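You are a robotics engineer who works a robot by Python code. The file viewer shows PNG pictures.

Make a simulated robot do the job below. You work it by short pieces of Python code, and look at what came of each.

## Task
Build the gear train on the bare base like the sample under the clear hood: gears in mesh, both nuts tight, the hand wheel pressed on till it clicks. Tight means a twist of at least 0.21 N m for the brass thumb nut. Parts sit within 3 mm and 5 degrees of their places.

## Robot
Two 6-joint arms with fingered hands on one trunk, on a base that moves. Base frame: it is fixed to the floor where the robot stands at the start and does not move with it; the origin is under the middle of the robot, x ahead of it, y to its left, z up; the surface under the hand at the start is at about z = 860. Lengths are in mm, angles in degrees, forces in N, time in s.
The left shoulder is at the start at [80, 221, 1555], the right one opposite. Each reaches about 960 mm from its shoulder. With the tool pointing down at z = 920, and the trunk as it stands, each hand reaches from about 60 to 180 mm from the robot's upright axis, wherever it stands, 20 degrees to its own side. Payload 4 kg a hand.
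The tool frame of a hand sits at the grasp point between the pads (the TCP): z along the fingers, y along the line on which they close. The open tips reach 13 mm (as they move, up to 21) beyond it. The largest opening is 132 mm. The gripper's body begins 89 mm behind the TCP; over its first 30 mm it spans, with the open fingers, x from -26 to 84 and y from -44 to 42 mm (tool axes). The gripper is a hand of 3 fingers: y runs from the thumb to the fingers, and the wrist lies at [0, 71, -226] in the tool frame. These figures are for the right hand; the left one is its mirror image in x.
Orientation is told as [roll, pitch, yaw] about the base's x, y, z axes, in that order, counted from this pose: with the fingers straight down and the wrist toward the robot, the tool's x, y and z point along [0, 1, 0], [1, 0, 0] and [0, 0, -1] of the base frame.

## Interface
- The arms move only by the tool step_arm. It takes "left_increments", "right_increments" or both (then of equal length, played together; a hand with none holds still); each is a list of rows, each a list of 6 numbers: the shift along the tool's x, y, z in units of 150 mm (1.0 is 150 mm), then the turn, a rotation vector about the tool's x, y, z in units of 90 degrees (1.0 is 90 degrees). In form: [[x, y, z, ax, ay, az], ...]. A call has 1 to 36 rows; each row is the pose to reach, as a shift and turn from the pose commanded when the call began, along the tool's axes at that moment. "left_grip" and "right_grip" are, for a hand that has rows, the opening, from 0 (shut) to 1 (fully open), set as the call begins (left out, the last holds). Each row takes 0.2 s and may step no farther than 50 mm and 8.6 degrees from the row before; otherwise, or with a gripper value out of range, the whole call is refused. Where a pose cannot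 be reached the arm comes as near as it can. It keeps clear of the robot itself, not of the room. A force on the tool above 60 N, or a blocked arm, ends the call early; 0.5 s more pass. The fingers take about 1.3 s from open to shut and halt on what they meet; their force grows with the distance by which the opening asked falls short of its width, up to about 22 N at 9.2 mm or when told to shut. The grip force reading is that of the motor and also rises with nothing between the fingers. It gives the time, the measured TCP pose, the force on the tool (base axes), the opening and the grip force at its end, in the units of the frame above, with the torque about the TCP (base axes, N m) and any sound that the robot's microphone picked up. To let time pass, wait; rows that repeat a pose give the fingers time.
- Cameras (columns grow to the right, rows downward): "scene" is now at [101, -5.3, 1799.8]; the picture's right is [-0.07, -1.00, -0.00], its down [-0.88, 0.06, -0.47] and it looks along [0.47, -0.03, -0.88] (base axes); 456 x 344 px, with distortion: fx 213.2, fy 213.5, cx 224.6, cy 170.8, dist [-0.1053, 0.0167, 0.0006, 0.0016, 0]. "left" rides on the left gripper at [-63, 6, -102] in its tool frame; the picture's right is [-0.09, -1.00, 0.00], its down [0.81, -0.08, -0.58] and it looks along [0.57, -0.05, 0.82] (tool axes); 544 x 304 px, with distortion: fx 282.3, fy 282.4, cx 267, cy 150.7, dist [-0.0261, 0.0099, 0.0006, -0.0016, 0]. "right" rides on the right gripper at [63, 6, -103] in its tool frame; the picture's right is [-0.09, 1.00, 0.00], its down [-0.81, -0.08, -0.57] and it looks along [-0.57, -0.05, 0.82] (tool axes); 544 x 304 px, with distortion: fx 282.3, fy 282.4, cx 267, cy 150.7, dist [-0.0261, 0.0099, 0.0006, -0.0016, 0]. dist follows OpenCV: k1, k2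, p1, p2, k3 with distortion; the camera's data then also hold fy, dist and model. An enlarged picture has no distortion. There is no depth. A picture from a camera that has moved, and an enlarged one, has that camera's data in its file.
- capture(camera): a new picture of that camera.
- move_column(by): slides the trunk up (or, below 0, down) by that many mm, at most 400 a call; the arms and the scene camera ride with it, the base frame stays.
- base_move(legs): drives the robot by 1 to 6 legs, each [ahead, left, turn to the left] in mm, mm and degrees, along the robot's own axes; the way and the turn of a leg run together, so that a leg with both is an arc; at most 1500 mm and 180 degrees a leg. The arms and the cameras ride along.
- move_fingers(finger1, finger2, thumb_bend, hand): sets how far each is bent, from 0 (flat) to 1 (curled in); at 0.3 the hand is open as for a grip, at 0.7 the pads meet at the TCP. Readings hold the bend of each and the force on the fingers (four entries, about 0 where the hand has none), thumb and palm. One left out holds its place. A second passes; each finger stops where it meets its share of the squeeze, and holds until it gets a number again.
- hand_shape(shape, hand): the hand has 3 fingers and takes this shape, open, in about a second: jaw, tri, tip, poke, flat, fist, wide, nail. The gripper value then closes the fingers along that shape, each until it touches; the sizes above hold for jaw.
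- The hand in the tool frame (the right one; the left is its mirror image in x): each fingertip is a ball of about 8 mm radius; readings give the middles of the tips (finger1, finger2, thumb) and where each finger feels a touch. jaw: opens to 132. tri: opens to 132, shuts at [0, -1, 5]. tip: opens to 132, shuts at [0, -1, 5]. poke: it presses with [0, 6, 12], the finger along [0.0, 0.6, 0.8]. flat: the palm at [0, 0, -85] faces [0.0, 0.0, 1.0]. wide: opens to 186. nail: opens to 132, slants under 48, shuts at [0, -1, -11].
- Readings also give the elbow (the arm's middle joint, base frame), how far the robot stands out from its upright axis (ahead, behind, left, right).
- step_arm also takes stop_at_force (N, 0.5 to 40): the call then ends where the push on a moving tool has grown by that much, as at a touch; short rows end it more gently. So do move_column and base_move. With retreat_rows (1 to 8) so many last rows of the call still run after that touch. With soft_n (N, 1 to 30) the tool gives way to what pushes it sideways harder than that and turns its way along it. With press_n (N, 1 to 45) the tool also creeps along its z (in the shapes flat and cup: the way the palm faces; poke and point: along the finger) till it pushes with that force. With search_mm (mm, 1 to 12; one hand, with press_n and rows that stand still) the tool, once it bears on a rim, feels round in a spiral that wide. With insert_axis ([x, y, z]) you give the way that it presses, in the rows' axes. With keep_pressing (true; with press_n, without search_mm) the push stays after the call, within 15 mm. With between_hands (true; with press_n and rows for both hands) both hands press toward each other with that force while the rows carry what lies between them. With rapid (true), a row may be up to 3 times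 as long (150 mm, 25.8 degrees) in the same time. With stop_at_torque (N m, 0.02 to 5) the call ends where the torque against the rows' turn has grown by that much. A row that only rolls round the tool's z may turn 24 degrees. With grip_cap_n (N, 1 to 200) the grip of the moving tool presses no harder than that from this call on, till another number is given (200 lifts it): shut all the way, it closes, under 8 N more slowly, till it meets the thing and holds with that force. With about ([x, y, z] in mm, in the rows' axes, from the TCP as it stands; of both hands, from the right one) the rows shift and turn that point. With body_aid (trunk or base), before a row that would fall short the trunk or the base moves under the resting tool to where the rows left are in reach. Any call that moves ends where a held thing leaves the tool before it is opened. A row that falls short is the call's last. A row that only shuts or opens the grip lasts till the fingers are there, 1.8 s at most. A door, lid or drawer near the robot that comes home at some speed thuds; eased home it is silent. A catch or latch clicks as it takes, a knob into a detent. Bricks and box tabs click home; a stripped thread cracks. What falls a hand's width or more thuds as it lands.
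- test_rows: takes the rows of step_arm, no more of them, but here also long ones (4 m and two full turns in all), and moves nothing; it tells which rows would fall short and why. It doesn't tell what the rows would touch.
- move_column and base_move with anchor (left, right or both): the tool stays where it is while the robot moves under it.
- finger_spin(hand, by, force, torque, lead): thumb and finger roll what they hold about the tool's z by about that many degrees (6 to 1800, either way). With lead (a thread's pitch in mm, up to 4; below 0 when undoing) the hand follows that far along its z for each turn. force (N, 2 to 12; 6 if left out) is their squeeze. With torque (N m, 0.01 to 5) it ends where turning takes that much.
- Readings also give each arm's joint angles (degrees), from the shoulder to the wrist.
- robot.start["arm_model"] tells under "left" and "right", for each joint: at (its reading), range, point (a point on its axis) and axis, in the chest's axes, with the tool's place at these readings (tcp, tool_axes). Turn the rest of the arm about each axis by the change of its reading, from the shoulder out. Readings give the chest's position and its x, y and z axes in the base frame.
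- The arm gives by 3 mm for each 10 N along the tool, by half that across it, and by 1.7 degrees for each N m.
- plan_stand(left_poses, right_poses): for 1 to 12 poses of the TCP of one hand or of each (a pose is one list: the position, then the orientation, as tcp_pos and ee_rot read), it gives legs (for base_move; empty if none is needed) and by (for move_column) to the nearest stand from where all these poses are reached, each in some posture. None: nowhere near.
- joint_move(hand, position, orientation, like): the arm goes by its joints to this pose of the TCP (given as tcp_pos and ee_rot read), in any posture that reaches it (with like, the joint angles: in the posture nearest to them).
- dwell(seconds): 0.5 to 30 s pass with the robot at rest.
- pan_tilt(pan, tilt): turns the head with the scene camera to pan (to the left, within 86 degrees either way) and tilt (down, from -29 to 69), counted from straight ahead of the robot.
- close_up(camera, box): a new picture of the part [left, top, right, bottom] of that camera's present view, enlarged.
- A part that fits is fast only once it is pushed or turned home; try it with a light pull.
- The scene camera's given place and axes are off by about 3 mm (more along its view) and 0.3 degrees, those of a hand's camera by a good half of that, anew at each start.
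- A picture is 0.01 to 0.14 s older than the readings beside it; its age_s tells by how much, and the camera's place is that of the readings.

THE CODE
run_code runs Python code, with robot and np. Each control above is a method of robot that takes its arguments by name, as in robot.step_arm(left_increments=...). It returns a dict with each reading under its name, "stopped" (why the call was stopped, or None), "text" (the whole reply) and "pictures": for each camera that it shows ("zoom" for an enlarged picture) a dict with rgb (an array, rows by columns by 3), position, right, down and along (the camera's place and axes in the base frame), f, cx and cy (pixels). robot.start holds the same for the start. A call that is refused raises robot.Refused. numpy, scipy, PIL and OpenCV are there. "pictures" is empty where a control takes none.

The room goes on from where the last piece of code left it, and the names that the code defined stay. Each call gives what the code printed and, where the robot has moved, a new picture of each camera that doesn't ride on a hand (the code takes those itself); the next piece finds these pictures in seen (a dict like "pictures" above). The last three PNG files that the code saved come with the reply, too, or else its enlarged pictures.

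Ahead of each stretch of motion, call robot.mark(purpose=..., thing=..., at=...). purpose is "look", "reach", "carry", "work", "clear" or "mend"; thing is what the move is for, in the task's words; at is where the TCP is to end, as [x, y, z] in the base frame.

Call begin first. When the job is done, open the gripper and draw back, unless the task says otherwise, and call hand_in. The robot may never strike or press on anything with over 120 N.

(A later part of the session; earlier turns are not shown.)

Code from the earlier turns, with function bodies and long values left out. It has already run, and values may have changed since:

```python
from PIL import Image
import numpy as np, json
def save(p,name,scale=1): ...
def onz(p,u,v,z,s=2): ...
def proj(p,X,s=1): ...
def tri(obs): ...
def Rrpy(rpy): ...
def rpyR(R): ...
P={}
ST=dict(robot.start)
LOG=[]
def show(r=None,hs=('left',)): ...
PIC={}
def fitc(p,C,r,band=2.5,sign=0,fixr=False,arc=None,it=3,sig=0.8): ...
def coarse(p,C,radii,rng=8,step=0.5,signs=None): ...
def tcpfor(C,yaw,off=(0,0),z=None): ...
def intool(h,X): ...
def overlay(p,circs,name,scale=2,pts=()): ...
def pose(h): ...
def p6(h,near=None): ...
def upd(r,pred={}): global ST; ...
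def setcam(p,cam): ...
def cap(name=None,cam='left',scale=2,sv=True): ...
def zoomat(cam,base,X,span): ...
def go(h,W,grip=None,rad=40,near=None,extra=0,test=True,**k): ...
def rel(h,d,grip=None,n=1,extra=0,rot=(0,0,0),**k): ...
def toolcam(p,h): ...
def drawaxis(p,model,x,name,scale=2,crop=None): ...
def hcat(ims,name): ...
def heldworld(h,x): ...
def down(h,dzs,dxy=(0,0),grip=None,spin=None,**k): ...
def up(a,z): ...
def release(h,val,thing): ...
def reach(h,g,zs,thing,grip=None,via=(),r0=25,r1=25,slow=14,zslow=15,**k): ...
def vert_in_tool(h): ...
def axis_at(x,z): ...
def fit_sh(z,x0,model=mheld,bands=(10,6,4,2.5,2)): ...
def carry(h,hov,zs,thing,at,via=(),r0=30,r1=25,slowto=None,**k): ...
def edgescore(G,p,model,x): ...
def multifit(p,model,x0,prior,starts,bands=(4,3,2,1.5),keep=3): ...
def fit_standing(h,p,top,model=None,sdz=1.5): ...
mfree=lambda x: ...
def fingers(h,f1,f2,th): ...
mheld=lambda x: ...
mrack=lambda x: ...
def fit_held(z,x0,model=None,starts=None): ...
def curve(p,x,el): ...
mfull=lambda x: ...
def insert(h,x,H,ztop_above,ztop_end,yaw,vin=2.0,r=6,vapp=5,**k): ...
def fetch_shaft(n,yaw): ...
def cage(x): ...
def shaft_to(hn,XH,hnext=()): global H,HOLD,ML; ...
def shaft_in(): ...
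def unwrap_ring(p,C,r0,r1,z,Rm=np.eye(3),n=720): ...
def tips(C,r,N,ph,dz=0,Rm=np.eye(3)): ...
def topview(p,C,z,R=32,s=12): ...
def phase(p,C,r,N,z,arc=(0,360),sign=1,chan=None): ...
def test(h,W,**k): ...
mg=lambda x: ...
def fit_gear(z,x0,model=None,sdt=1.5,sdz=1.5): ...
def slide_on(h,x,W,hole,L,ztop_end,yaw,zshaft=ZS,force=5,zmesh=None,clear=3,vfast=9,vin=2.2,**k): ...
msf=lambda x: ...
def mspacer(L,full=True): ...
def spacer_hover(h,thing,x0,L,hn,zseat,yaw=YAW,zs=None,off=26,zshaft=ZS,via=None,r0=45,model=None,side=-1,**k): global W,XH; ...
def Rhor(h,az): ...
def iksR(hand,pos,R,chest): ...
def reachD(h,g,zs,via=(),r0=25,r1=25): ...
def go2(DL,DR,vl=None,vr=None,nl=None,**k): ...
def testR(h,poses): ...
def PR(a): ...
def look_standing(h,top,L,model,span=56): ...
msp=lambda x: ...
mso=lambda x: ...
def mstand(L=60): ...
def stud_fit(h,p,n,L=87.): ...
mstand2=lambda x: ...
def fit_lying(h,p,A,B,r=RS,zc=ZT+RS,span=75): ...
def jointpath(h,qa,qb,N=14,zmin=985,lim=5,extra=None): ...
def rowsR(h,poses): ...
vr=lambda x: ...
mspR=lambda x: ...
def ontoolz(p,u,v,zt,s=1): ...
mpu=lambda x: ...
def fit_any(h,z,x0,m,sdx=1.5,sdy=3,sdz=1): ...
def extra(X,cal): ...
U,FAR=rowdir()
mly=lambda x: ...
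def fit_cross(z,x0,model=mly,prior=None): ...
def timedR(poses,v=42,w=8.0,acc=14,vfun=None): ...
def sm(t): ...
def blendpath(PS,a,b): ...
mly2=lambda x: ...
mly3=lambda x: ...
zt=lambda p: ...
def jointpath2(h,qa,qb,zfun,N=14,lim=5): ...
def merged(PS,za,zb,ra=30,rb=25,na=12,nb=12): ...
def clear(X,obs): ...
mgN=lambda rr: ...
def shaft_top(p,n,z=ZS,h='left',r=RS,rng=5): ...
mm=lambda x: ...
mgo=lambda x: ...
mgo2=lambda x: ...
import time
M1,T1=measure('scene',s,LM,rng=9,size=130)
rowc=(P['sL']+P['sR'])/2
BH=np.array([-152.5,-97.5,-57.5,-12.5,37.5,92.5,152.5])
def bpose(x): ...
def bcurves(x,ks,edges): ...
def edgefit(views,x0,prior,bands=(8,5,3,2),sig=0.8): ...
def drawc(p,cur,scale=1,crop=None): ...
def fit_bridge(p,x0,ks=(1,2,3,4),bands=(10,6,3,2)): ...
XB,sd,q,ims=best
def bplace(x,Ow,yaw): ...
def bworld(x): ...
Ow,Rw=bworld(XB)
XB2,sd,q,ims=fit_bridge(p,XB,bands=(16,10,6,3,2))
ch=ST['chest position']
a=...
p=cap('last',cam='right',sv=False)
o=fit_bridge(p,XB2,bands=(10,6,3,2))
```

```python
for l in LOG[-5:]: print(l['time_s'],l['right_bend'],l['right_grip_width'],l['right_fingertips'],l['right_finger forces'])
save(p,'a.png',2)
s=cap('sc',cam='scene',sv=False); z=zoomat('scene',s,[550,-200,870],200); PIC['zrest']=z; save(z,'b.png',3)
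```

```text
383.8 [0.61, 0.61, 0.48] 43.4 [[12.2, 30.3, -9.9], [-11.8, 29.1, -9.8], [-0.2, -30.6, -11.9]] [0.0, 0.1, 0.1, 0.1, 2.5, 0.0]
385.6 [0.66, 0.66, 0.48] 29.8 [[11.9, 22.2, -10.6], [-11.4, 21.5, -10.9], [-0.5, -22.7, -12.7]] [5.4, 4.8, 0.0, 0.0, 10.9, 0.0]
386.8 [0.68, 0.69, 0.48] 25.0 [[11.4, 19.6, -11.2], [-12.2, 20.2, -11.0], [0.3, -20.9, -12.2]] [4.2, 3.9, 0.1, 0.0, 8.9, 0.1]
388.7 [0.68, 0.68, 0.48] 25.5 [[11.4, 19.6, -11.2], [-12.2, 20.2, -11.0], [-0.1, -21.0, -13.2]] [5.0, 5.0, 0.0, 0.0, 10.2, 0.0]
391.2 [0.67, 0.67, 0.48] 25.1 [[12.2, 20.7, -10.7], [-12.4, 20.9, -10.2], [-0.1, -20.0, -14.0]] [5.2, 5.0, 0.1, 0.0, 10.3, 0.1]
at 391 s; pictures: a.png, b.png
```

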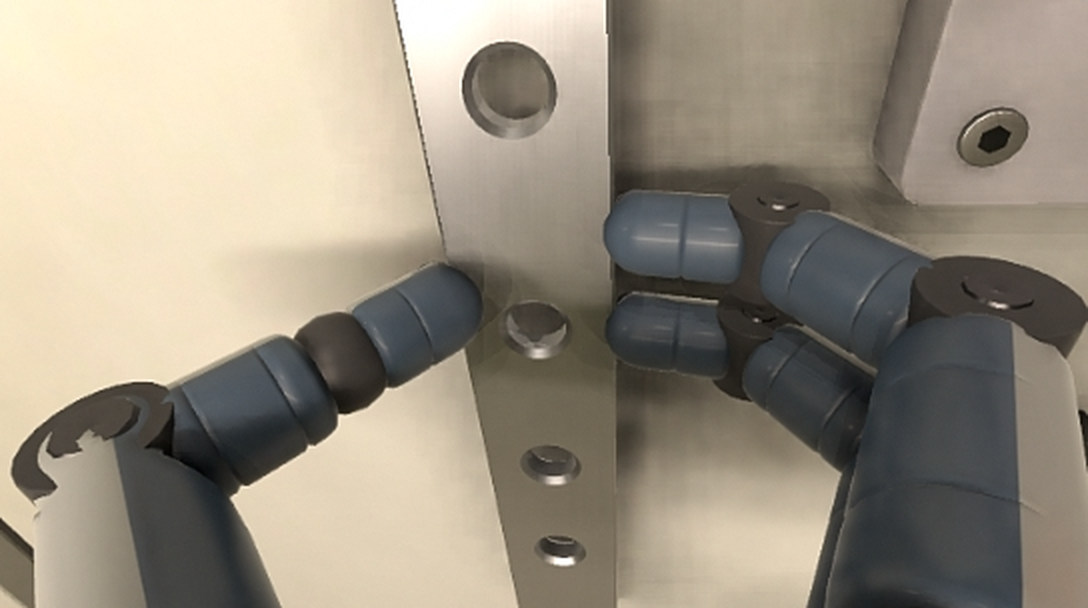

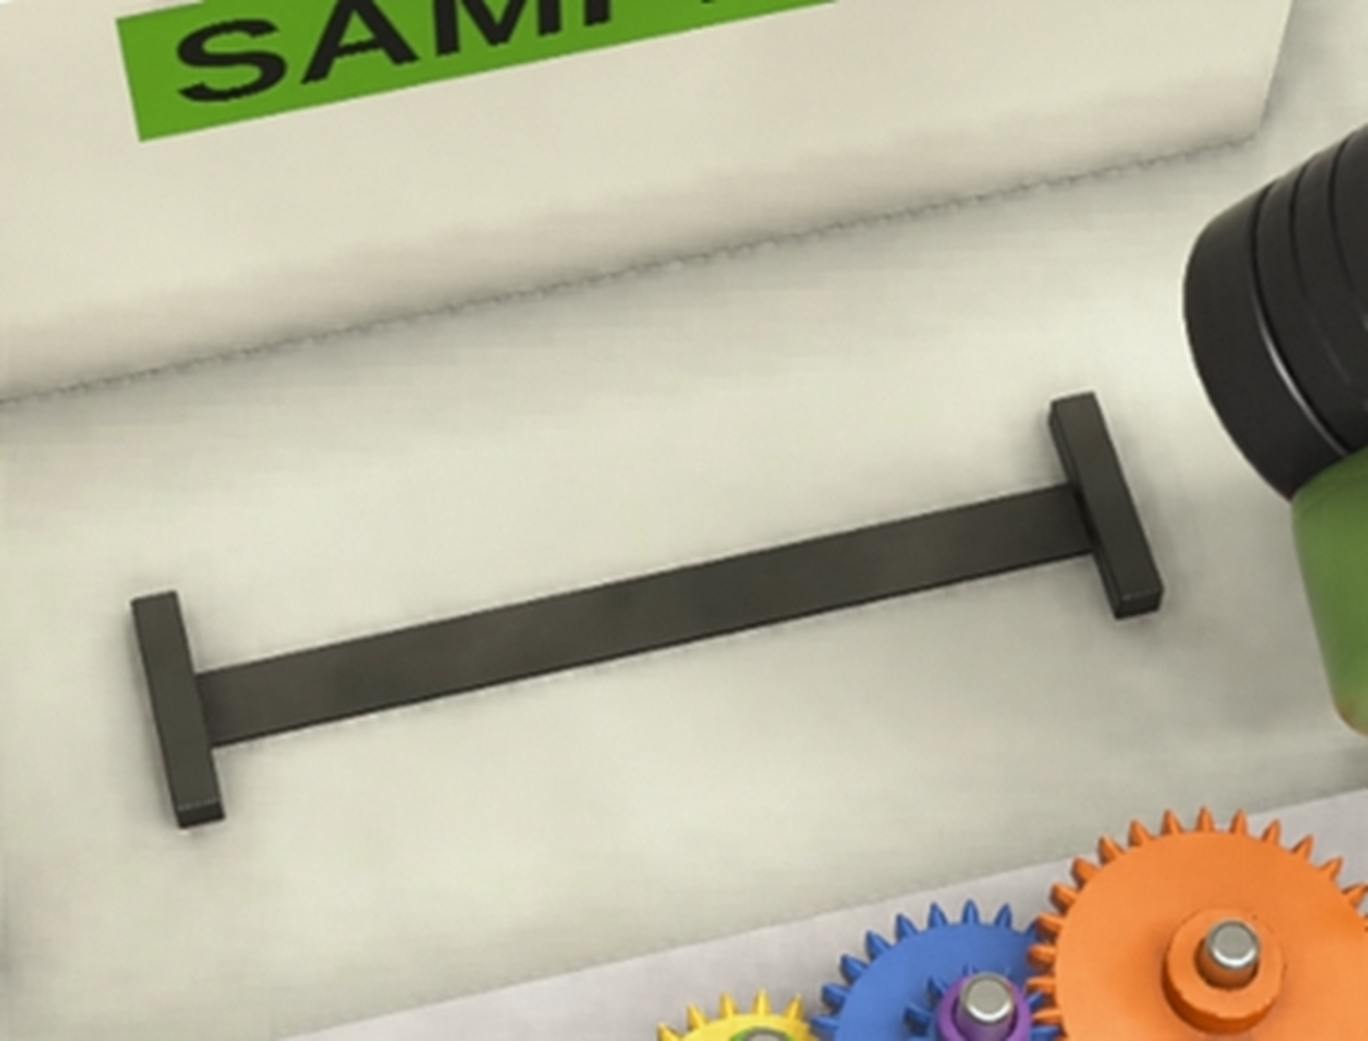

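```python
z=PIC['zrest']
for zt in(868,870,872,874):
    print(zt,onz(z,176,808,zt,3).round(1),onz(z,180,828,860.3,3).round(1),'|',onz(z,1119,598,zt,3).round(1),onz(z,1116,618,860.3,3).round(1))
zt=872
cl=[onz(z,u,v,zt,3) for u,v in[(131,598),(176,592),(221,801),(176,808)]]; cr=[onz(z,u,v,zt,3) for u,v in[(1053,399),(1093,393),(1162,592),(1119,598)]]
cl=np.array(cl); cr=np.array(cr); print(cl.round(1),cr.round(1)); RC=(cl.mean(0)+cr.mean(0))/2; d=cl.mean(0)-cr.mean(0); print(RC,np.linalg.norm(d),np.degrees(np.arctan2(d[1],d[0])))
f1=onz(z,0,402,860.3,3); f2=onz(z,1254,133,860.3,3); print(f1,f2,(f1-RC)@FAR,(f2-RC)@FAR)
Ow,Rw=bworld(o[0]); print(Ow,(f2-Ow)@FAR,(RC-Ow)@FAR,(RC-Ow)@U)
```

```text
868 [480.3 -70.6 868. ] [478.4 -70.8 860.3] | [ 522.1 -307.2  868. ] [ 520.3 -307.1  860.3]
870 [479.4 -70.8 870. ] [478.4 -70.8 860.3] | [ 521.1 -306.8  870. ] [ 520.3 -307.1  860.3]
872 [478.5 -71.  872. ] [478.4 -70.8 860.3] | [ 520.1 -306.5  872. ] [ 520.3 -307.1  860.3]
874 [477.6 -71.2 874. ] [478.4 -70.8 860.3] | [ 519.1 -306.1  874. ] [ 520.3 -307.1  860.3]
[[536.5 -60.5 872. ]
 [537.4 -71.7 872. ]
 [479.6 -81.9 872. ]
 [478.5 -71.  872. ]] [[ 578.1 -296.9  872. ]
 [ 579.2 -307.4  872. ]
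 [ 521.  -317.4  872. ]
 [ 520.1 -306.5  872. ]]
[ 528.82 -189.17  872.  ] 239.38009870994216 100.00314067068834
[602.12 -25.64 860.3 ] [ 663.56 -363.    860.3 ] 100.7113794739988 102.34810959721173
[ 489.42 -446.09  887.76] 185.96556218781913 83.61745259060737 -246.10126288519163
at 391 s; pictures: none, as the robot has not moved
```

```python
XB=o[0]; O,Rb=bpose(XB); t,R=pose('right')
tgt=RC+26*U-3*FAR; yawR=187
for yw in(184,187,190): print(yw,iksR('right',np.r_[tgt[:2],872],Rrpy([0,0,yw]),ch)[:1])
a0=p6('right',100); path=[]
for u in np.linspace(0,1,160):
    th=u; off=83.6-3
    sF=u**1.6; sU=u**1.5
    c=Ow+FAR*((tgt-Ow)@FAR)*sF+U*((tgt-Ow)@U)*sU
    c[2]=Ow[2]+(895-Ow[2])*sm(u/0.2)
    c[2]-= (895-889)*sm((u-0.85)/0.15)
    Ri=Rrpy([a0[3]*(1-sm(u/0.3)),a0[4]*(1-sm(u/0.3)),a0[5]+(yawR-a0[5])*u]); path.append((c-Ri@O,Ri))
pe,Re=path[-1]; path+=[(pe-[0,0,dz],Re) for dz in np.linspace(0.3,8.5,20)]
X=timedR(path,v=36,w=7.5,acc=12,vfun=lambda p:5 if (np.linalg.norm(p[:2]-pe[:2])<1) else 36); print(len(X))
bp=np.array([[x,y,zz] for x in np.linspace(-170,170,35) for y in(-17,17) for zz in(0,8)])
hp=np.array([[x,y,z_] for x in(-28,0,28) for y in(-60,0,78) for z_ in(-138,-90,-45,-25)]+[[x,y,z_] for x in(-20,20) for y in(-40,0,45) for z_ in(-10,-2)]+[[x,y,z_] for x in(60,84) for y in(-25,35) for z_ in(-120,-89)])
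for p_,R_ in X:
    Bp=p_+(O+bp@Rb.T)@R_.T; Hp=p_+hp@R_.T; A=np.vstack([Bp,Hp])
    dF=(f2-A)@FAR; dU=(A-f2)@U; dped=np.min(np.hypot(np.maximum(dF,0),np.maximum(dU,0)))
    low=A[A[:,2]<970]
    print(p_.round(0),'yaw %.0f'%rpyR(R_)[2],'ped %.0f'%dped,'stud %.0f'%np.min(np.hypot(*(low[:,:2]-P['sR'][:2]).T)),'h5 %.0f'%np.min(np.hypot(*(low[:,:2]-P['h5'][:2]).T)),'bottom %.1f'%Bp[:,2].min(),'nutR %.0f'%np.min(np.hypot(*(Bp[:,:2]-P['nutR'][:2]).T)))
print(testR('right',X))
```

```text
184 [[-21, 4, 91, -13, -57, -159]]
187 [[-21, 4, 91, -11, -57, -163]]
190 [[-20, 4, 91, -8, -56, -167]]
17
[ 490. -445.  881.] yaw 101 ped 36 stud 38 h5 72 bottom 878.4 nutR 67
[ 490. -443.  882.] yaw 104 ped 26 stud 33 h5 70 bottom 879.7 nutR 63
[ 490. -437.  885.] yaw 110 ped 19 stud 27 h5 68 bottom 883.5 nutR 58
[ 491. -427.  888.] yaw 116 ped 13 stud 24 h5 70 bottom 885.2 nutR 52
[ 493. -414.  888.] yaw 122 ped 13 stud 20 h5 65 bottom 884.4 nutR 45
[ 495. -399.  888.] yaw 130 ped 15 stud 19 h5 57 bottom 884.3 nutR 36
[ 498. -381.  888.] yaw 137 ped 19 stud 22 h5 49 bottom 884.3 nutR 31
[ 501. -361.  888.] yaw 144 ped 25 stud 30 h5 41 bottom 884.3 nutR 42
[ 505. -340.  888.] yaw 151 ped 32 stud 41 h5 34 bottom 884.3 nutR 65
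[ 509. -317.  888.] yaw 159 ped 40 stud 53 h5 31 bottom 884.3 nutR 86
[ 514. -293.  888.] yaw 166 ped 49 stud 68 h5 35 bottom 884.3 nutR 111
[ 519. -267.  888.] yaw 173 ped 59 stud 83 h5 46 bottom 884.3 nutR 141
[ 523. -242.  886.] yaw -180 ped 53 stud 100 h5 60 bottom 881.5 nutR 174
[ 527. -224.  883.] yaw -175 ped 48 stud 114 h5 72 bottom 878.8 nutR 198
[ 529. -215.  882.] yaw -173 ped 46 stud 122 h5 79 bottom 878.3 nutR 210
[ 529. -215.  878.] yaw -173 ped 46 stud 115 h5 79 bottom 873.6 nutR 211
[ 529. -215.  874.] yaw -173 ped 46 stud 115 h5 79 bottom 869.8 nutR 211
every row is in reach
at 391 s; pictures: scene
```

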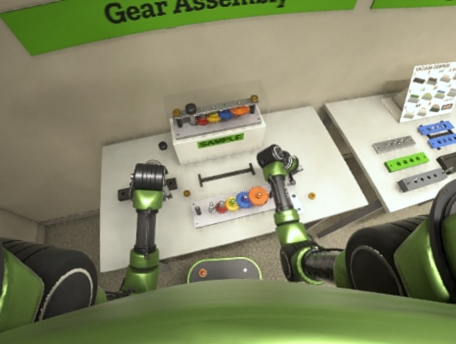

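```python
path2=[(p_-FAR*6*np.sin(np.pi*min(1,i/110.))**2,R_) for i,(p_,R_) in enumerate(path)]
X=timedR(path2,v=36,w=7.5,acc=12,vfun=lambda p:5 if (np.linalg.norm(p[:2]-pe[:2])<1) else 36)
assert 'every row' in testR('right',X)
robot.mark(purpose='carry',thing='bridge',at=[float(v) for v in X[-1][0]])
r=robot.step_arm(right_increments=rowsR('right',X)); upd(r,{'right':X[-1] if not r['stopped'] else None}); show(hs=('right',))
p=cap('last',cam='right',sv=False); save(p,'a.png',2)
best=max([fit_bridge(p,np.r_[0.3,y0,-6.5,roll,0,0,16.8,0],bands=(16,10,6,3,2)) for roll in(-6,0) for y0 in(-2,0)],key=lambda o:sum(o[2]))
XB,sd,q,ims=best; print(XB,q,bworld(XB)[0]); hcat(ims,'t.png')
```

```text
t 395.1 stopped: None
right pos [530.1, -214.6, 874.4] rot [0.1, 0.1, -173.2] F [-0.7, -1.0, 2.3] T [0.01, -0.09, 0.01] w 24.9 gf 11.9 ff [6.0, 6.4, 0.1, 0.1, 12.4, 0.1] tips [[12.2, 20.7, -10.7], [-12.4, 20.9, -10.2], [-0.1, -20.0, -14.0]] q [-21.2, 3.5, 0.0, 92.4, -11.1, -57.2, -162.9]
{'right_touch': [[11.7, 15.5, -9.0], [-10.7, 14.7, -9.2], [-0.7, -18.7, -4.3]], "right joints allow a turn about the tool's z of": [110.0, 0.0]}
[-0.94 -2.   -5.01 -7.03 -0.58 -0.13 16.8   0.07] [0.8, 0.8, 0.65, 0.4] [ 531.1  -213.92  879.54]
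at 395 s; pictures: scene, a.png, t.png
```

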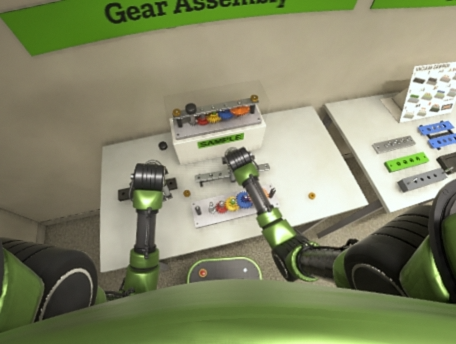

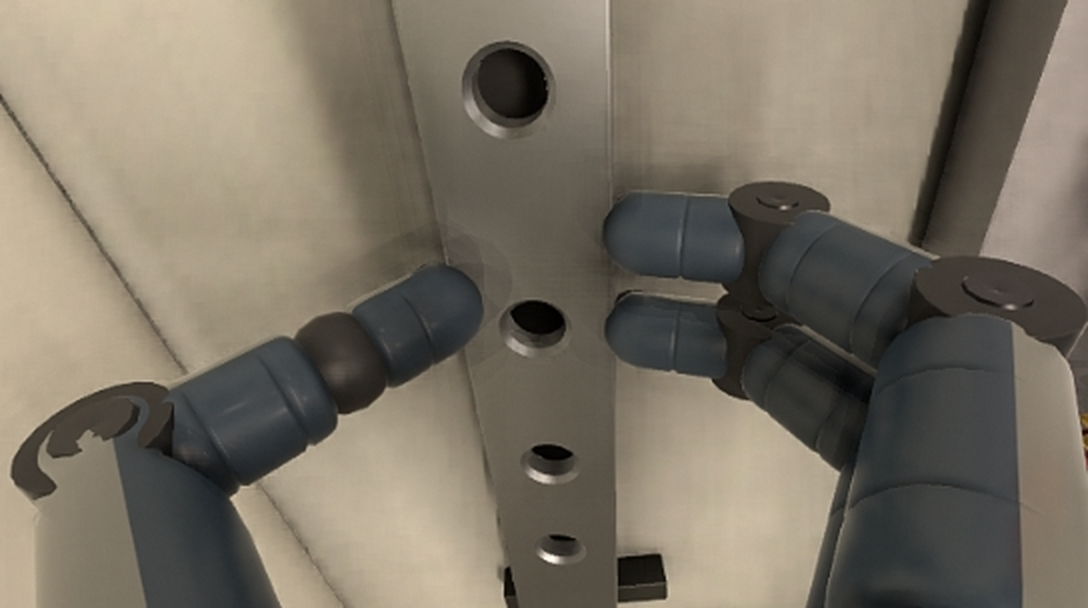

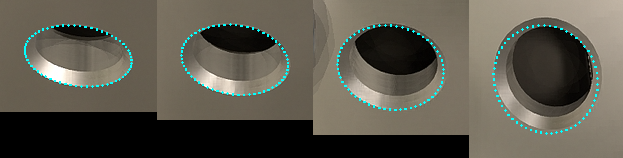

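```python
robot.mark(purpose='reach',thing='bridge',at=[530.,-214.5,865.])
rel('right',[0,0,0],grip=0.33)
down('right',[4,8,9.5]); show(hs=('right',))
p=cap('last',cam='right',sv=False); save(p,'a.png',2)
best=max([fit_bridge(p,np.r_[0.3,y0,z0,0,0,0,16.8,0],bands=(20,12,6,3,2)) for z0 in(-15.5,-14) for y0 in(-3,-1,1)],key=lambda o:sum(o[2]))
XB,sd,q,ims=best; print(XB,q,bworld(XB)[0]); hcat(ims,'t.png')
```

```text
t 397.9 stopped: None
right pos [528.3, -215.3, 862.9] rot [0.1, 0.1, -173.2] F [-0.1, -0.1, -1.2] T [-0.01, 0.03, -0.03] w 44.3 gf 0.1 ff [0.0, 0.1, 0.1, 0.0, 0.0, 0.0] tips [[12.1, 30.1, -10.9], [-12.4, 30.5, -10.6], [0.2, -31.5, -12.9]] q [-21.3, 3.4, 0.0, 90.7, -11.3, -55.5, -162.4]
{"right joints allow a turn about the tool's z of": [110.0, 0.0]}
[  0.31  -2.94 -16.01   0.19  -0.05   0.06  16.8    0.09] [0.88, 0.98, 0.78, 0.97] [ 531.7  -214.93  879.95]
at 398 s; pictures: scene, a.png, t.png
```

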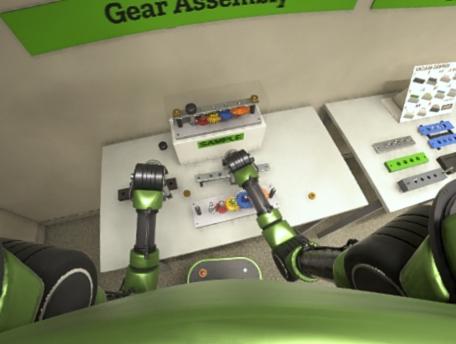

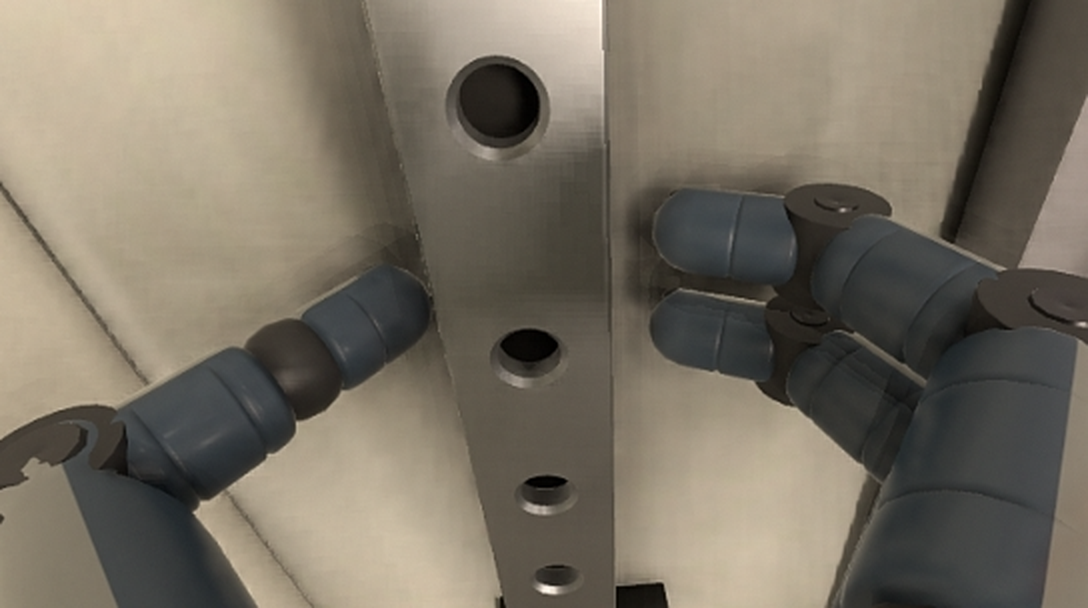

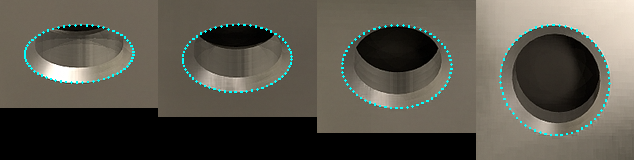

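```python
rel('right',[0.3,-2.6,-0.2],grip=0,grip_cap_n=14,extra=6); show(hs=('right',))
p=cap('last',cam='right',sv=False)
best=max([fit_bridge(p,np.r_[0,y0,-15.8,0,0,0,16.8,0],bands=(16,10,6,3,2)) for y0 in(-1.5,0,1.5)],key=lambda o:sum(o[2])); XB=best[0]; print(XB,best[2])
tz=[c[2] for c in ST['right_touch'] if c]; print(tz)
assert len(tz)==3 and all(-15.5<v<-8.5 for v in tz)
XB0=XB.copy(); XB0[3:6]=0
hov=bplace(XB0,np.r_[rowc[:2],983]+32*FAR,190.05)
carry('right',hov,hov[2],'bridge',bplace(XB0,np.r_[rowc[:2],946],190.05),r0=70,acc=8,v=32); show(hs=('right',))
p=cap('last',cam='right',sv=False); save(p,'a.png',2)
best=max([fit_bridge(p,XB+np.r_[0,y0,0,0,0,0,0,0],bands=(16,10,6,3,2)) for y0 in(-1,0,1)],key=lambda o:sum(o[2])); XB=best[0]; print(XB,best[2]); hcat(best[3],'t.png')
```

```text
t 399.4 stopped: None
right pos [531.5, -213.9, 862.6] rot [0.1, 0.1, -173.2] F [0.9, 0.6, 0.0] T [0.0, 0.0, 0.02] w 30.0 gf 14.3 ff [6.0, 6.0, 0.0, 0.1, 12.0, 0.0] tips [[11.4, 22.9, -10.9], [-11.7, 22.7, -10.9], [0.3, -23.3, -12.3]] q [-21.2, 3.8, 0.0, 90.1, -11.3, -55.3, -162.5]
{'left_mean force': [-0.16, 0.22, 0.09], 'right_mean force': [-0.03, 0.04, -0.01], 'right_touch': [[12.1, 17.8, -10.6], [-11.8, 17.3, -11.2], [0.4, -17.2, -12.6]], "right joints allow a turn about the tool's z of": [120.0, 0.0]}
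[  0.18   0.32 -17.22   1.25  -0.07   0.07  16.8    0.11] [0.92, 0.97, 0.83, 0.93]
[-10.6, -11.2, -12.6]
t 402.2 stopped: None
right pos [411.5, -210.2, 966.6] rot [0.4, 0.1, -169.5] F [-0.3, -1.1, -3.0] T [-0.02, 0.03, 0.01] w 29.9 gf 14.1 ff [6.0, 6.1, 0.1, 0.0, 12.2, 0.0] tips [[11.4, 22.9, -10.9], [-11.7, 22.7, -10.9], [0.3, -23.3, -12.3]] q [-29.6, -10.6, 0.0, 122.5, -13.0, -73.8, -161.5]
{'right_touch': [[11.2, 17.1, -11.0], [-10.9, 17.1, -11.0], [-0.6, -16.6, -13.3]], "right joints allow a turn about the tool's z of": [70.0, 0.0]}
[  0.07   0.23 -16.86   1.58  -0.27   0.04  16.8    0.12] [0.88, 1.0, 0.88, 0.95]
at 402 s; pictures: scene, a.png, t.png
```

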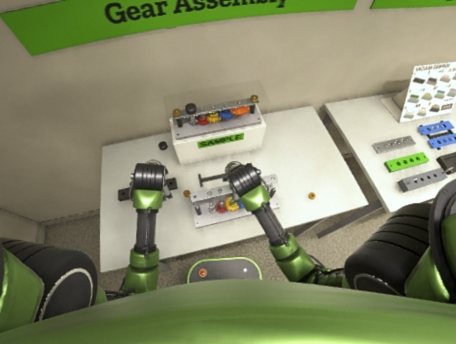

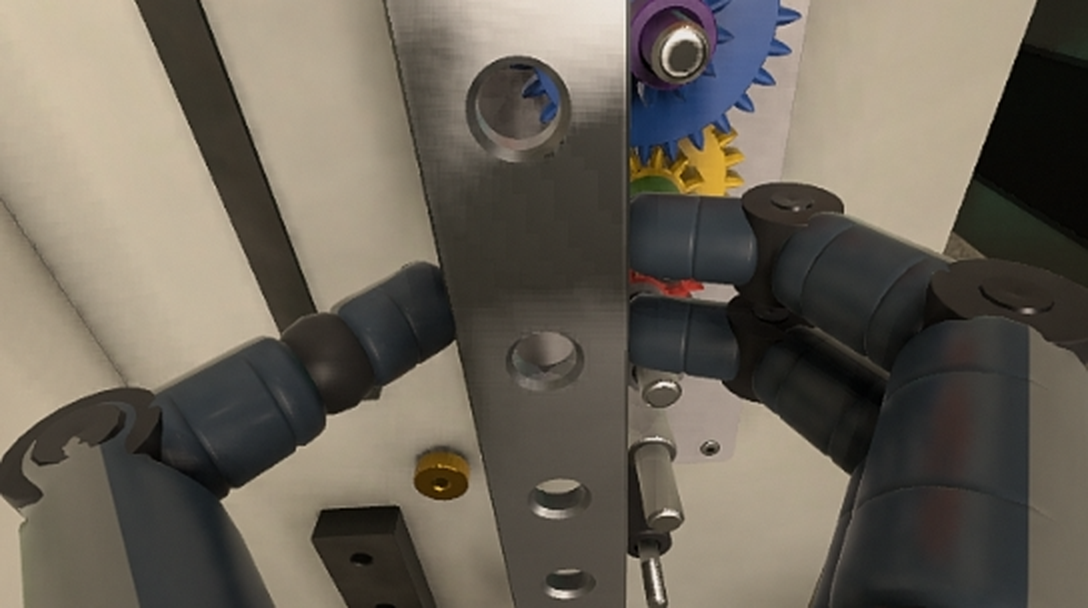

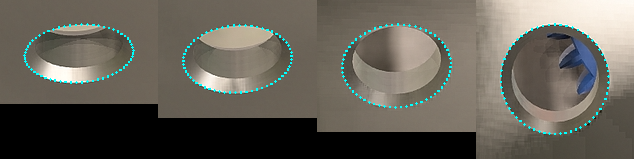

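```python
ims=[]; WW={}
for n,zz in(('h4',949.8),('h2',949.8),('h1',965.5)):
    WW[n],im=shaft_top(p,n,z=zz,h='right'); ims.append(im)
hcat(ims,'t.png')
Ow,Rw=bworld(XB); print(Ow,rpyR(Rw))
s=cap('sc',cam='scene',sv=False)
ims=[]
for k,n in((0,'sL'),(6,'sR')):
    C0=Ow+Rw@[BH[k],0,0]; z=zoomat('scene',s,C0-16*FAR,60)
    C,r_,q=fitc(z,coarse(z,C0,[6.0],4),6.0,band=1.0); S0=np.r_[P[n][:2],964.8]; S,r2,q2=fitc(z,coarse(z,S0,[3.2],2),3.2,band=0.8)
    print(n,'hole',C0.round(1),(C-C0).round(2),round(r_,1),q,'stud',(S-S0).round(2),round(r2,1),q2)
    overlay(z,[(C,6.0),(S,3.2)],'o.png',2); ims.append(Image.open('o.png').copy())
hcat(ims,'a.png')
```

```text
top h4 [ 387.02 -251.38  951.12] [-0.31 -0.07  1.32] q 0.70
top h2 [ 370.5  -158.92  950.22] [-0.29 -0.64  0.42] q 0.65
top h1 [ 363.57 -120.25  965.95] [-0.14 -1.53  0.45] q 0.68
[ 411.59 -210.01  983.08] [   0.01    1.68 -169.71]
sL hole [384.4 -60.  983. ] [ 2.3  -1.24  0.  ] 6.1 0.8 stud [ 0.96 -1.68  0.  ] 3.4 0.5888888888888889
sR hole [ 438.8 -360.1  983.1] [ 2.05 -1.01  0.  ] 6.2 0.7333333333333333 stud [0.37 0.23 0.  ] 3.8 0.6888888888888889
at 402 s; pictures: t.png, o.png, a.png
```

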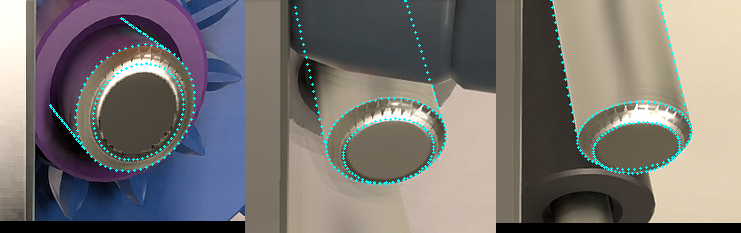

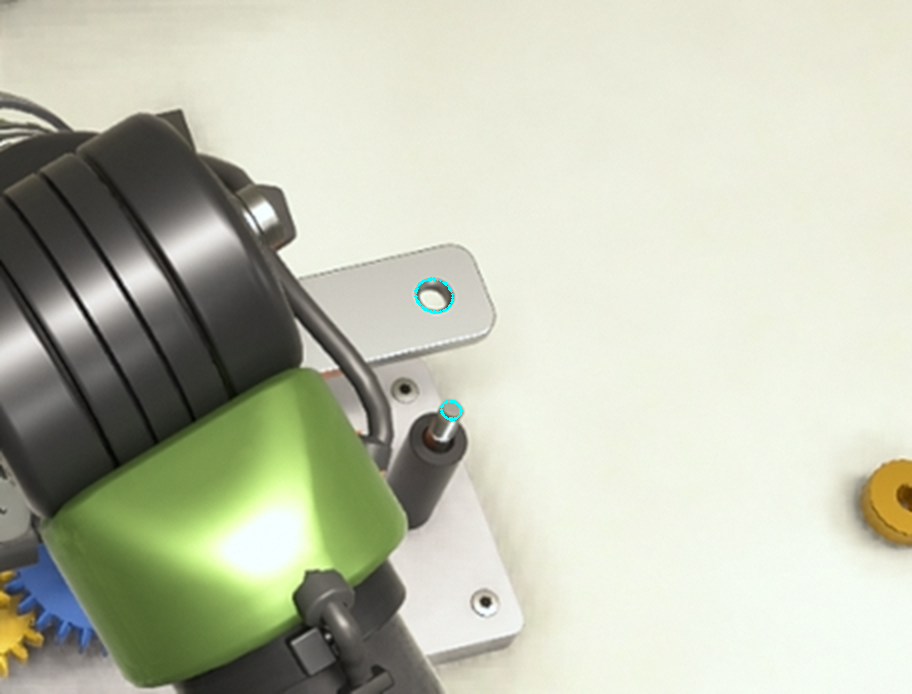

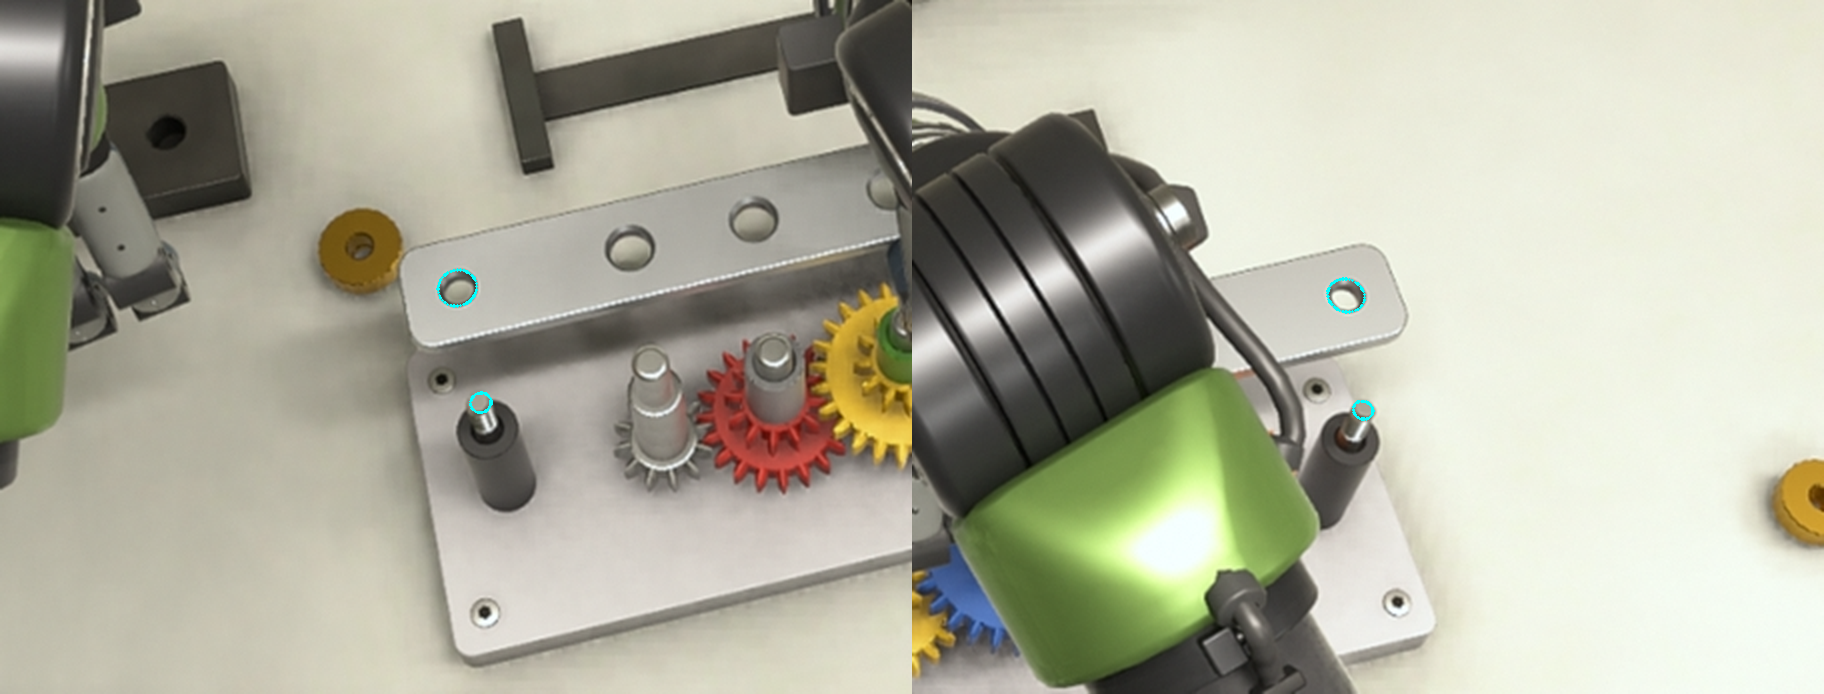

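```python
c=rowc[:2]+[-0.6,-0.2]; XBp=XB.copy(); XBp[4]=-0.2
a=bplace(XBp,np.r_[c,983],190.05); b=bplace(XBp,np.r_[c,945.0],190.05); dz=a[2]-983
def vf(p):
    zt=p[2]-dz
    if zt>976: return 5
    if zt>969: return 2.0
    if zt>961: return 4
    return 2.2
r=go('right',[a,b],rad=[(8,6)],v=5,w=1.5,acc=4,vfun=vf,stop_at_force=6); show(hs=('right',))
print('top now',bworld(XB)[0])
p=cap('last',cam='right',sv=False); save(p,'a.png',2)
s=cap('sc',cam='scene',sv=False); save(zoomat('scene',s,[380,-215,940],240),'b.png',2)
```

```text
t 406.8 stopped: None
right pos [380.4, -214.5, 929.9] rot [0.5, -1.5, -170.1] F [0.4, -0.9, -0.3] T [-0.02, -0.02, -0.03] w 29.7 gf 13.8 ff [6.0, 6.7, 0.0, 0.0, 11.9, 0.1] tips [[11.8, 22.0, -10.2], [-11.3, 21.4, -11.4], [-0.4, -24.4, -11.3]] q [-31.8, -15.5, 0.0, 120.7, -14.7, -69.6, -157.5]
{'right_touch': [[11.9, 16.4, -10.7], [-12.8, 15.7, -11.6], [0.3, -17.7, -12.7]], "right joints allow a turn about the tool's z of": [80.0, -10.0]}
top now [ 380.32 -214.65  945.78]
at 407 s; pictures: scene, a.png, b.png
```

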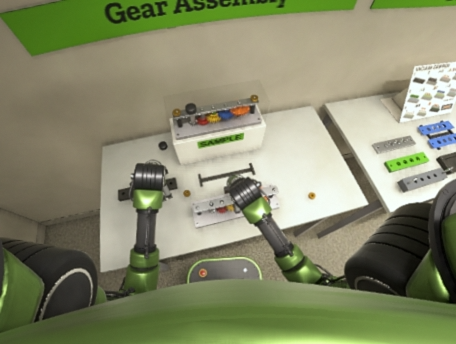

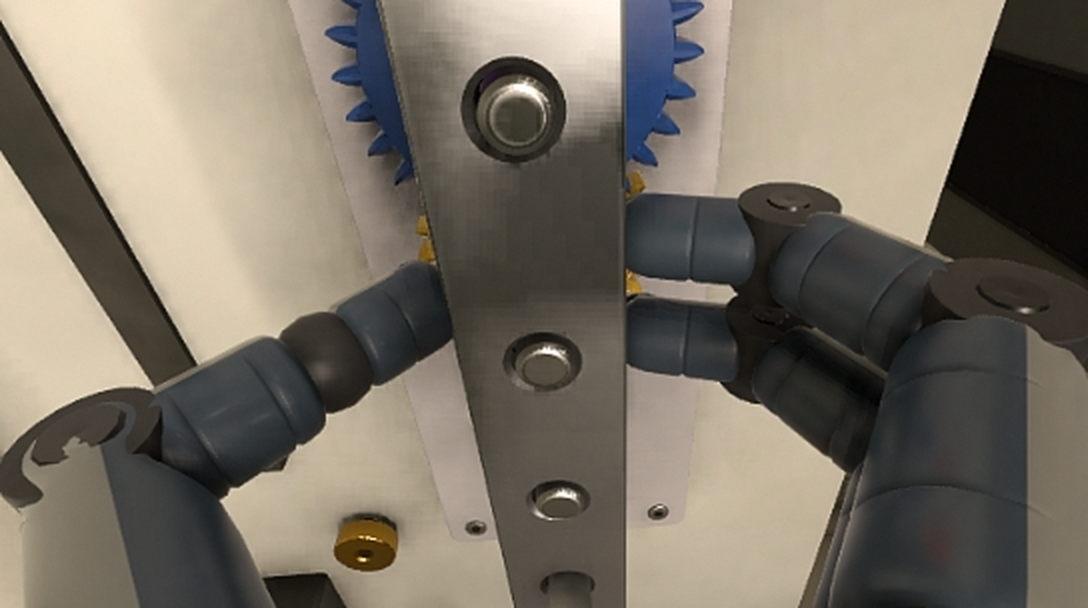

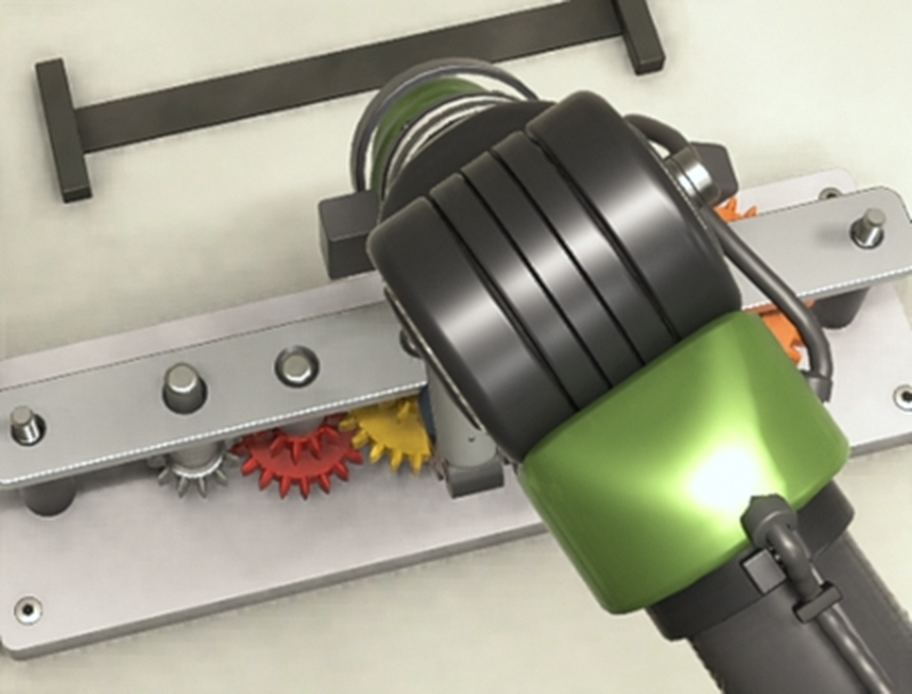

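```python
print(P['nutR'],M1['nutR'][1])
release('right',0.34,'bridge')
g=tcpfor([399.5,-549.2,0],130,(0,1.3),862.5)
reach('right',g,(985,925),'thumb nut',via=[[400,-400,985,0,0,158]],r0=25,slow=10); show(hs=('right',))
p=cap('last',cam='right',sv=False); save(p,'a.png',2); t,R=pose('right'); z=zoomat('right',p,t+R@[0,0,-8],50); save(z,'b.png',2)
s=cap('sc',cam='scene',sv=False); save(zoomat('scene',s,[380,-215,940],240),'t.png',2)
```

```text
[ 399.22 -548.79  875.07] [ 399.94 -549.55  875.07]
t 411.5 stopped: None
right pos [400.3, -549.6, 860.8] rot [-0.3, -0.3, 130.3] F [-0.4, 0.6, -0.1] T [-0.01, 0.02, 0.0] w 45.2 gf 0.0 ff [0.1, 0.1, 0.0, 0.1, 0.0, 0.0] tips [[12.0, 31.0, -10.9], [-11.8, 31.1, -10.6], [-0.6, -30.6, -12.4]] q [24.9, -12.2, 0.0, 106.2, -18.3, -58.2, -150.4]
{"right joints allow a turn about the tool's z of": [90.0, -10.0]}
at 411 s; pictures: scene, a.png, b.png, t.png
```

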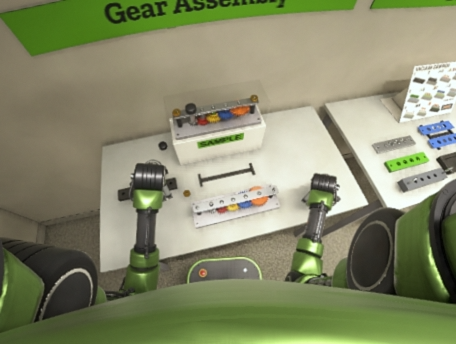

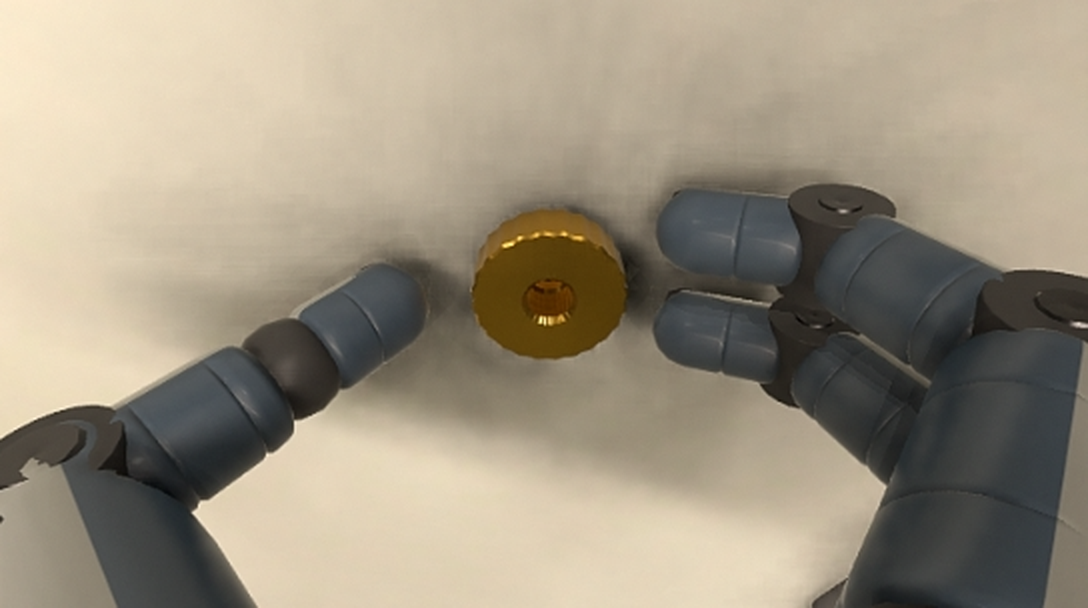

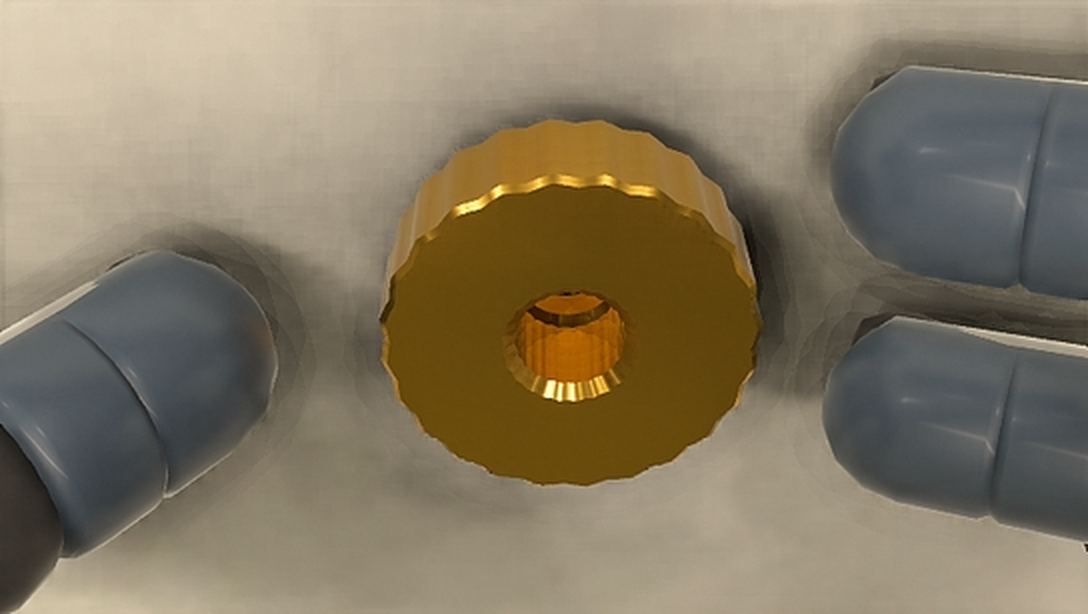

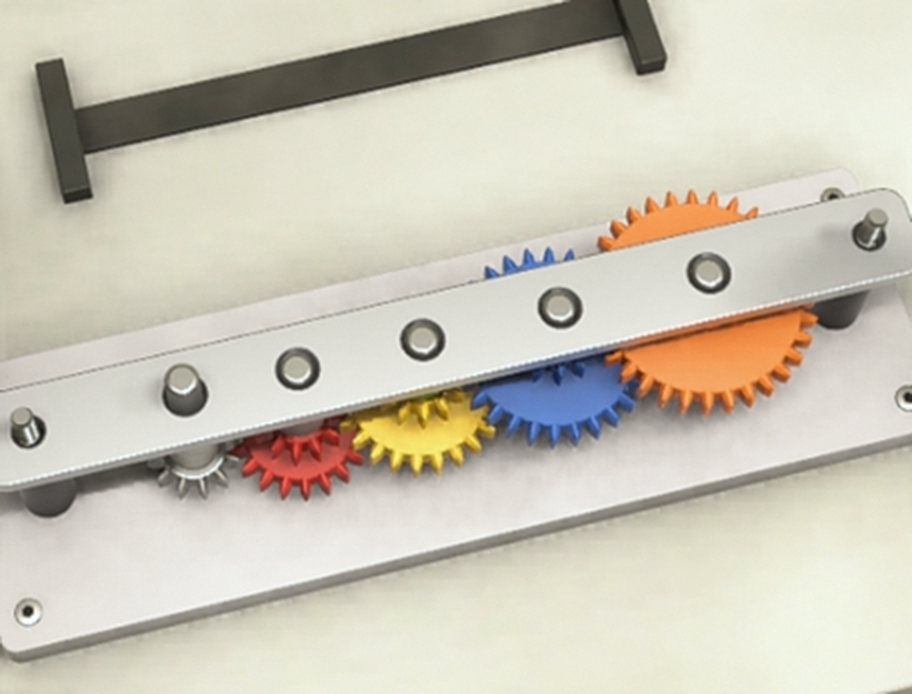

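```python
a_,b_=vert_in_tool('right'); O=intool('right',[399.5,-549.2,873]); Tz=intool('right',[399.5,-549.2,860.3])[2]; print(O,Tz,pose('right')[0])
mnut0=lambda x:[('ring',0,x[7],0,354),('ring',0.2,x[6],80,280),('ring',0,x[6]-0.3,-70,70),('ring',x[5],x[6],-60,60)]
for L0,R0 in((12,15),(14.8,14.6)):
    x,sd,q=multifit(toolcam(z,'right'),mnut0,[O[0],O[1],Tz-L0,a_,b_,L0,R0,5.1],lambda x:[(x[3]-a_)/.2,(x[4]-b_)/.2,(x[2]+x[5]-Tz)/.3],[(u,v,0) for u in np.arange(-3,3.1,.5) for v in np.arange(-2,2.1,.5)],bands=(10,6,4,3)); print(x,sd,q)
drawaxis(toolcam(z,'right'),mnut0,x,'t.png',2)
print(tri([(z,proj(z,heldworld('right',x)[0])[0]),(M1['nutR'][0],proj(M1['nutR'][0],M1['nutR'][1])[0])]) if False else heldworld('right',x)[0])
print([ (zz,onz(M1['nutR'][0],*proj(M1['nutR'][0],M1['nutR'][1],2)[0],zz).round(1)) for zz in(872,875)])
```

```text
[  0.14   0.95 -12.35] 0.348873122723815 [ 400.22 -549.77  860.65]
[-3.09  2.03 -8.28  0.14 -0.23  8.63 15.87  4.58] [0.25 0.05 0.36 0.19 0.19 0.24 0.09 0.05] 0.6666666666666666
[-2.99  2.02 -8.46  0.13 -0.25  8.8  15.8   4.56] [0.25 0.05 0.37 0.19 0.19 0.25 0.1  0.05] 0.6518518518518519
[ 401.2  -546.35  869.12]
[(872, array([ 401., -551.,  872.])), (875, array([ 399.9, -549.6,  875. ]))]
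at 411 s; pictures: t.png
```

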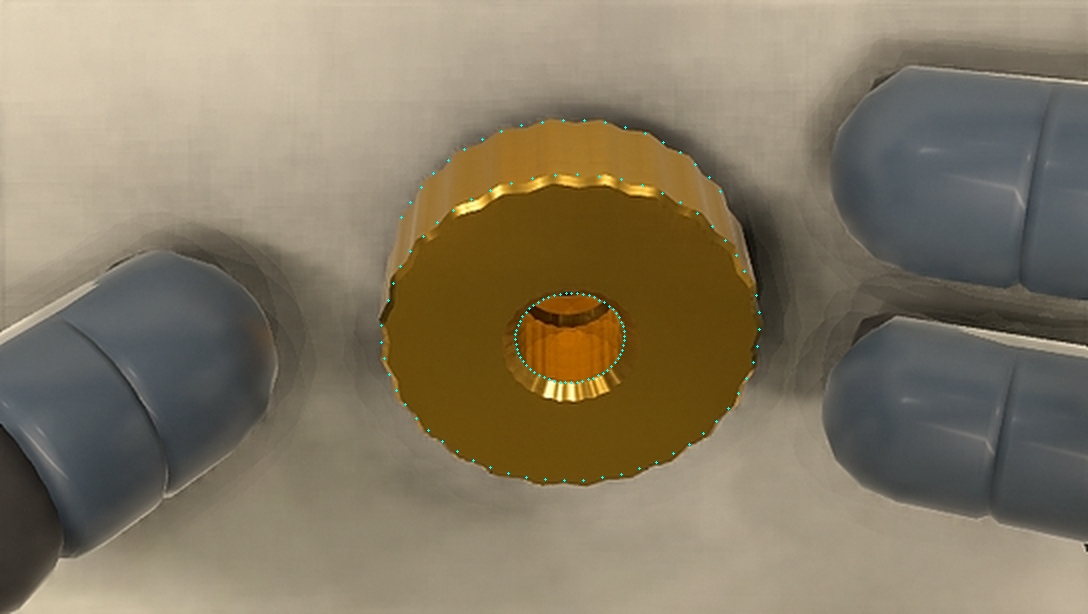

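```python
rel('right',[0.5,0.3,1.2],grip=0,grip_cap_n=8,extra=6); show(hs=('right',))
mnut=lambda x:[('ring',0,5.3,0,354),('ring',1.2,4.1,110,250),('ring',0.2,15.0,80,280),('ring',0,14.7,-70,70),('ring',8.2,15.0,-45,45)]
p=cap('last',cam='right',sv=False); t,R=pose('right'); z=zoomat('right',p,t+R@[0,0,-10],50)
XN,sd,q=fit_any('right',z,np.array([0,1.8,-14.8,0,0]),mnut,sdx=2,sdy=2,sdz=1.5); print(XN,sd,q); drawaxis(toolcam(z,'right'),mnut,XN,'t.png',2)
```

```text
t 413.1 stopped: None
right pos [400.5, -551.6, 859.3] rot [-0.3, -0.2, 130.3] F [0.0, -0.3, -0.4] T [0.0, -0.02, -0.01] w 22.0 gf 5.7 ff [2.6, 2.0, 0.2, 0.0, 4.8, 0.0] tips [[11.5, 20.0, -10.9], [-12.1, 18.8, -11.1], [0.8, -19.2, -12.2]] q [24.9, -12.2, 0.0, 106.0, -18.3, -58.0, -150.3]
{'left_mean force': [-0.01, 0.0, 0.11], 'right_mean force': [-0.2, -0.1, 0.28], 'right_touch': [[7.4, 15.1, -11.5], [-7.9, 14.1, -10.8], [-0.1, -11.5, -11.6]], "right joints allow a turn about the tool's z of": [90.0, -10.0]}
[  0.72   2.41 -16.63   3.17  -0.46] [0.23 0.04 0.33 0.46 0.55] 0.6928104575163399
at 413 s; pictures: scene, t.png
```

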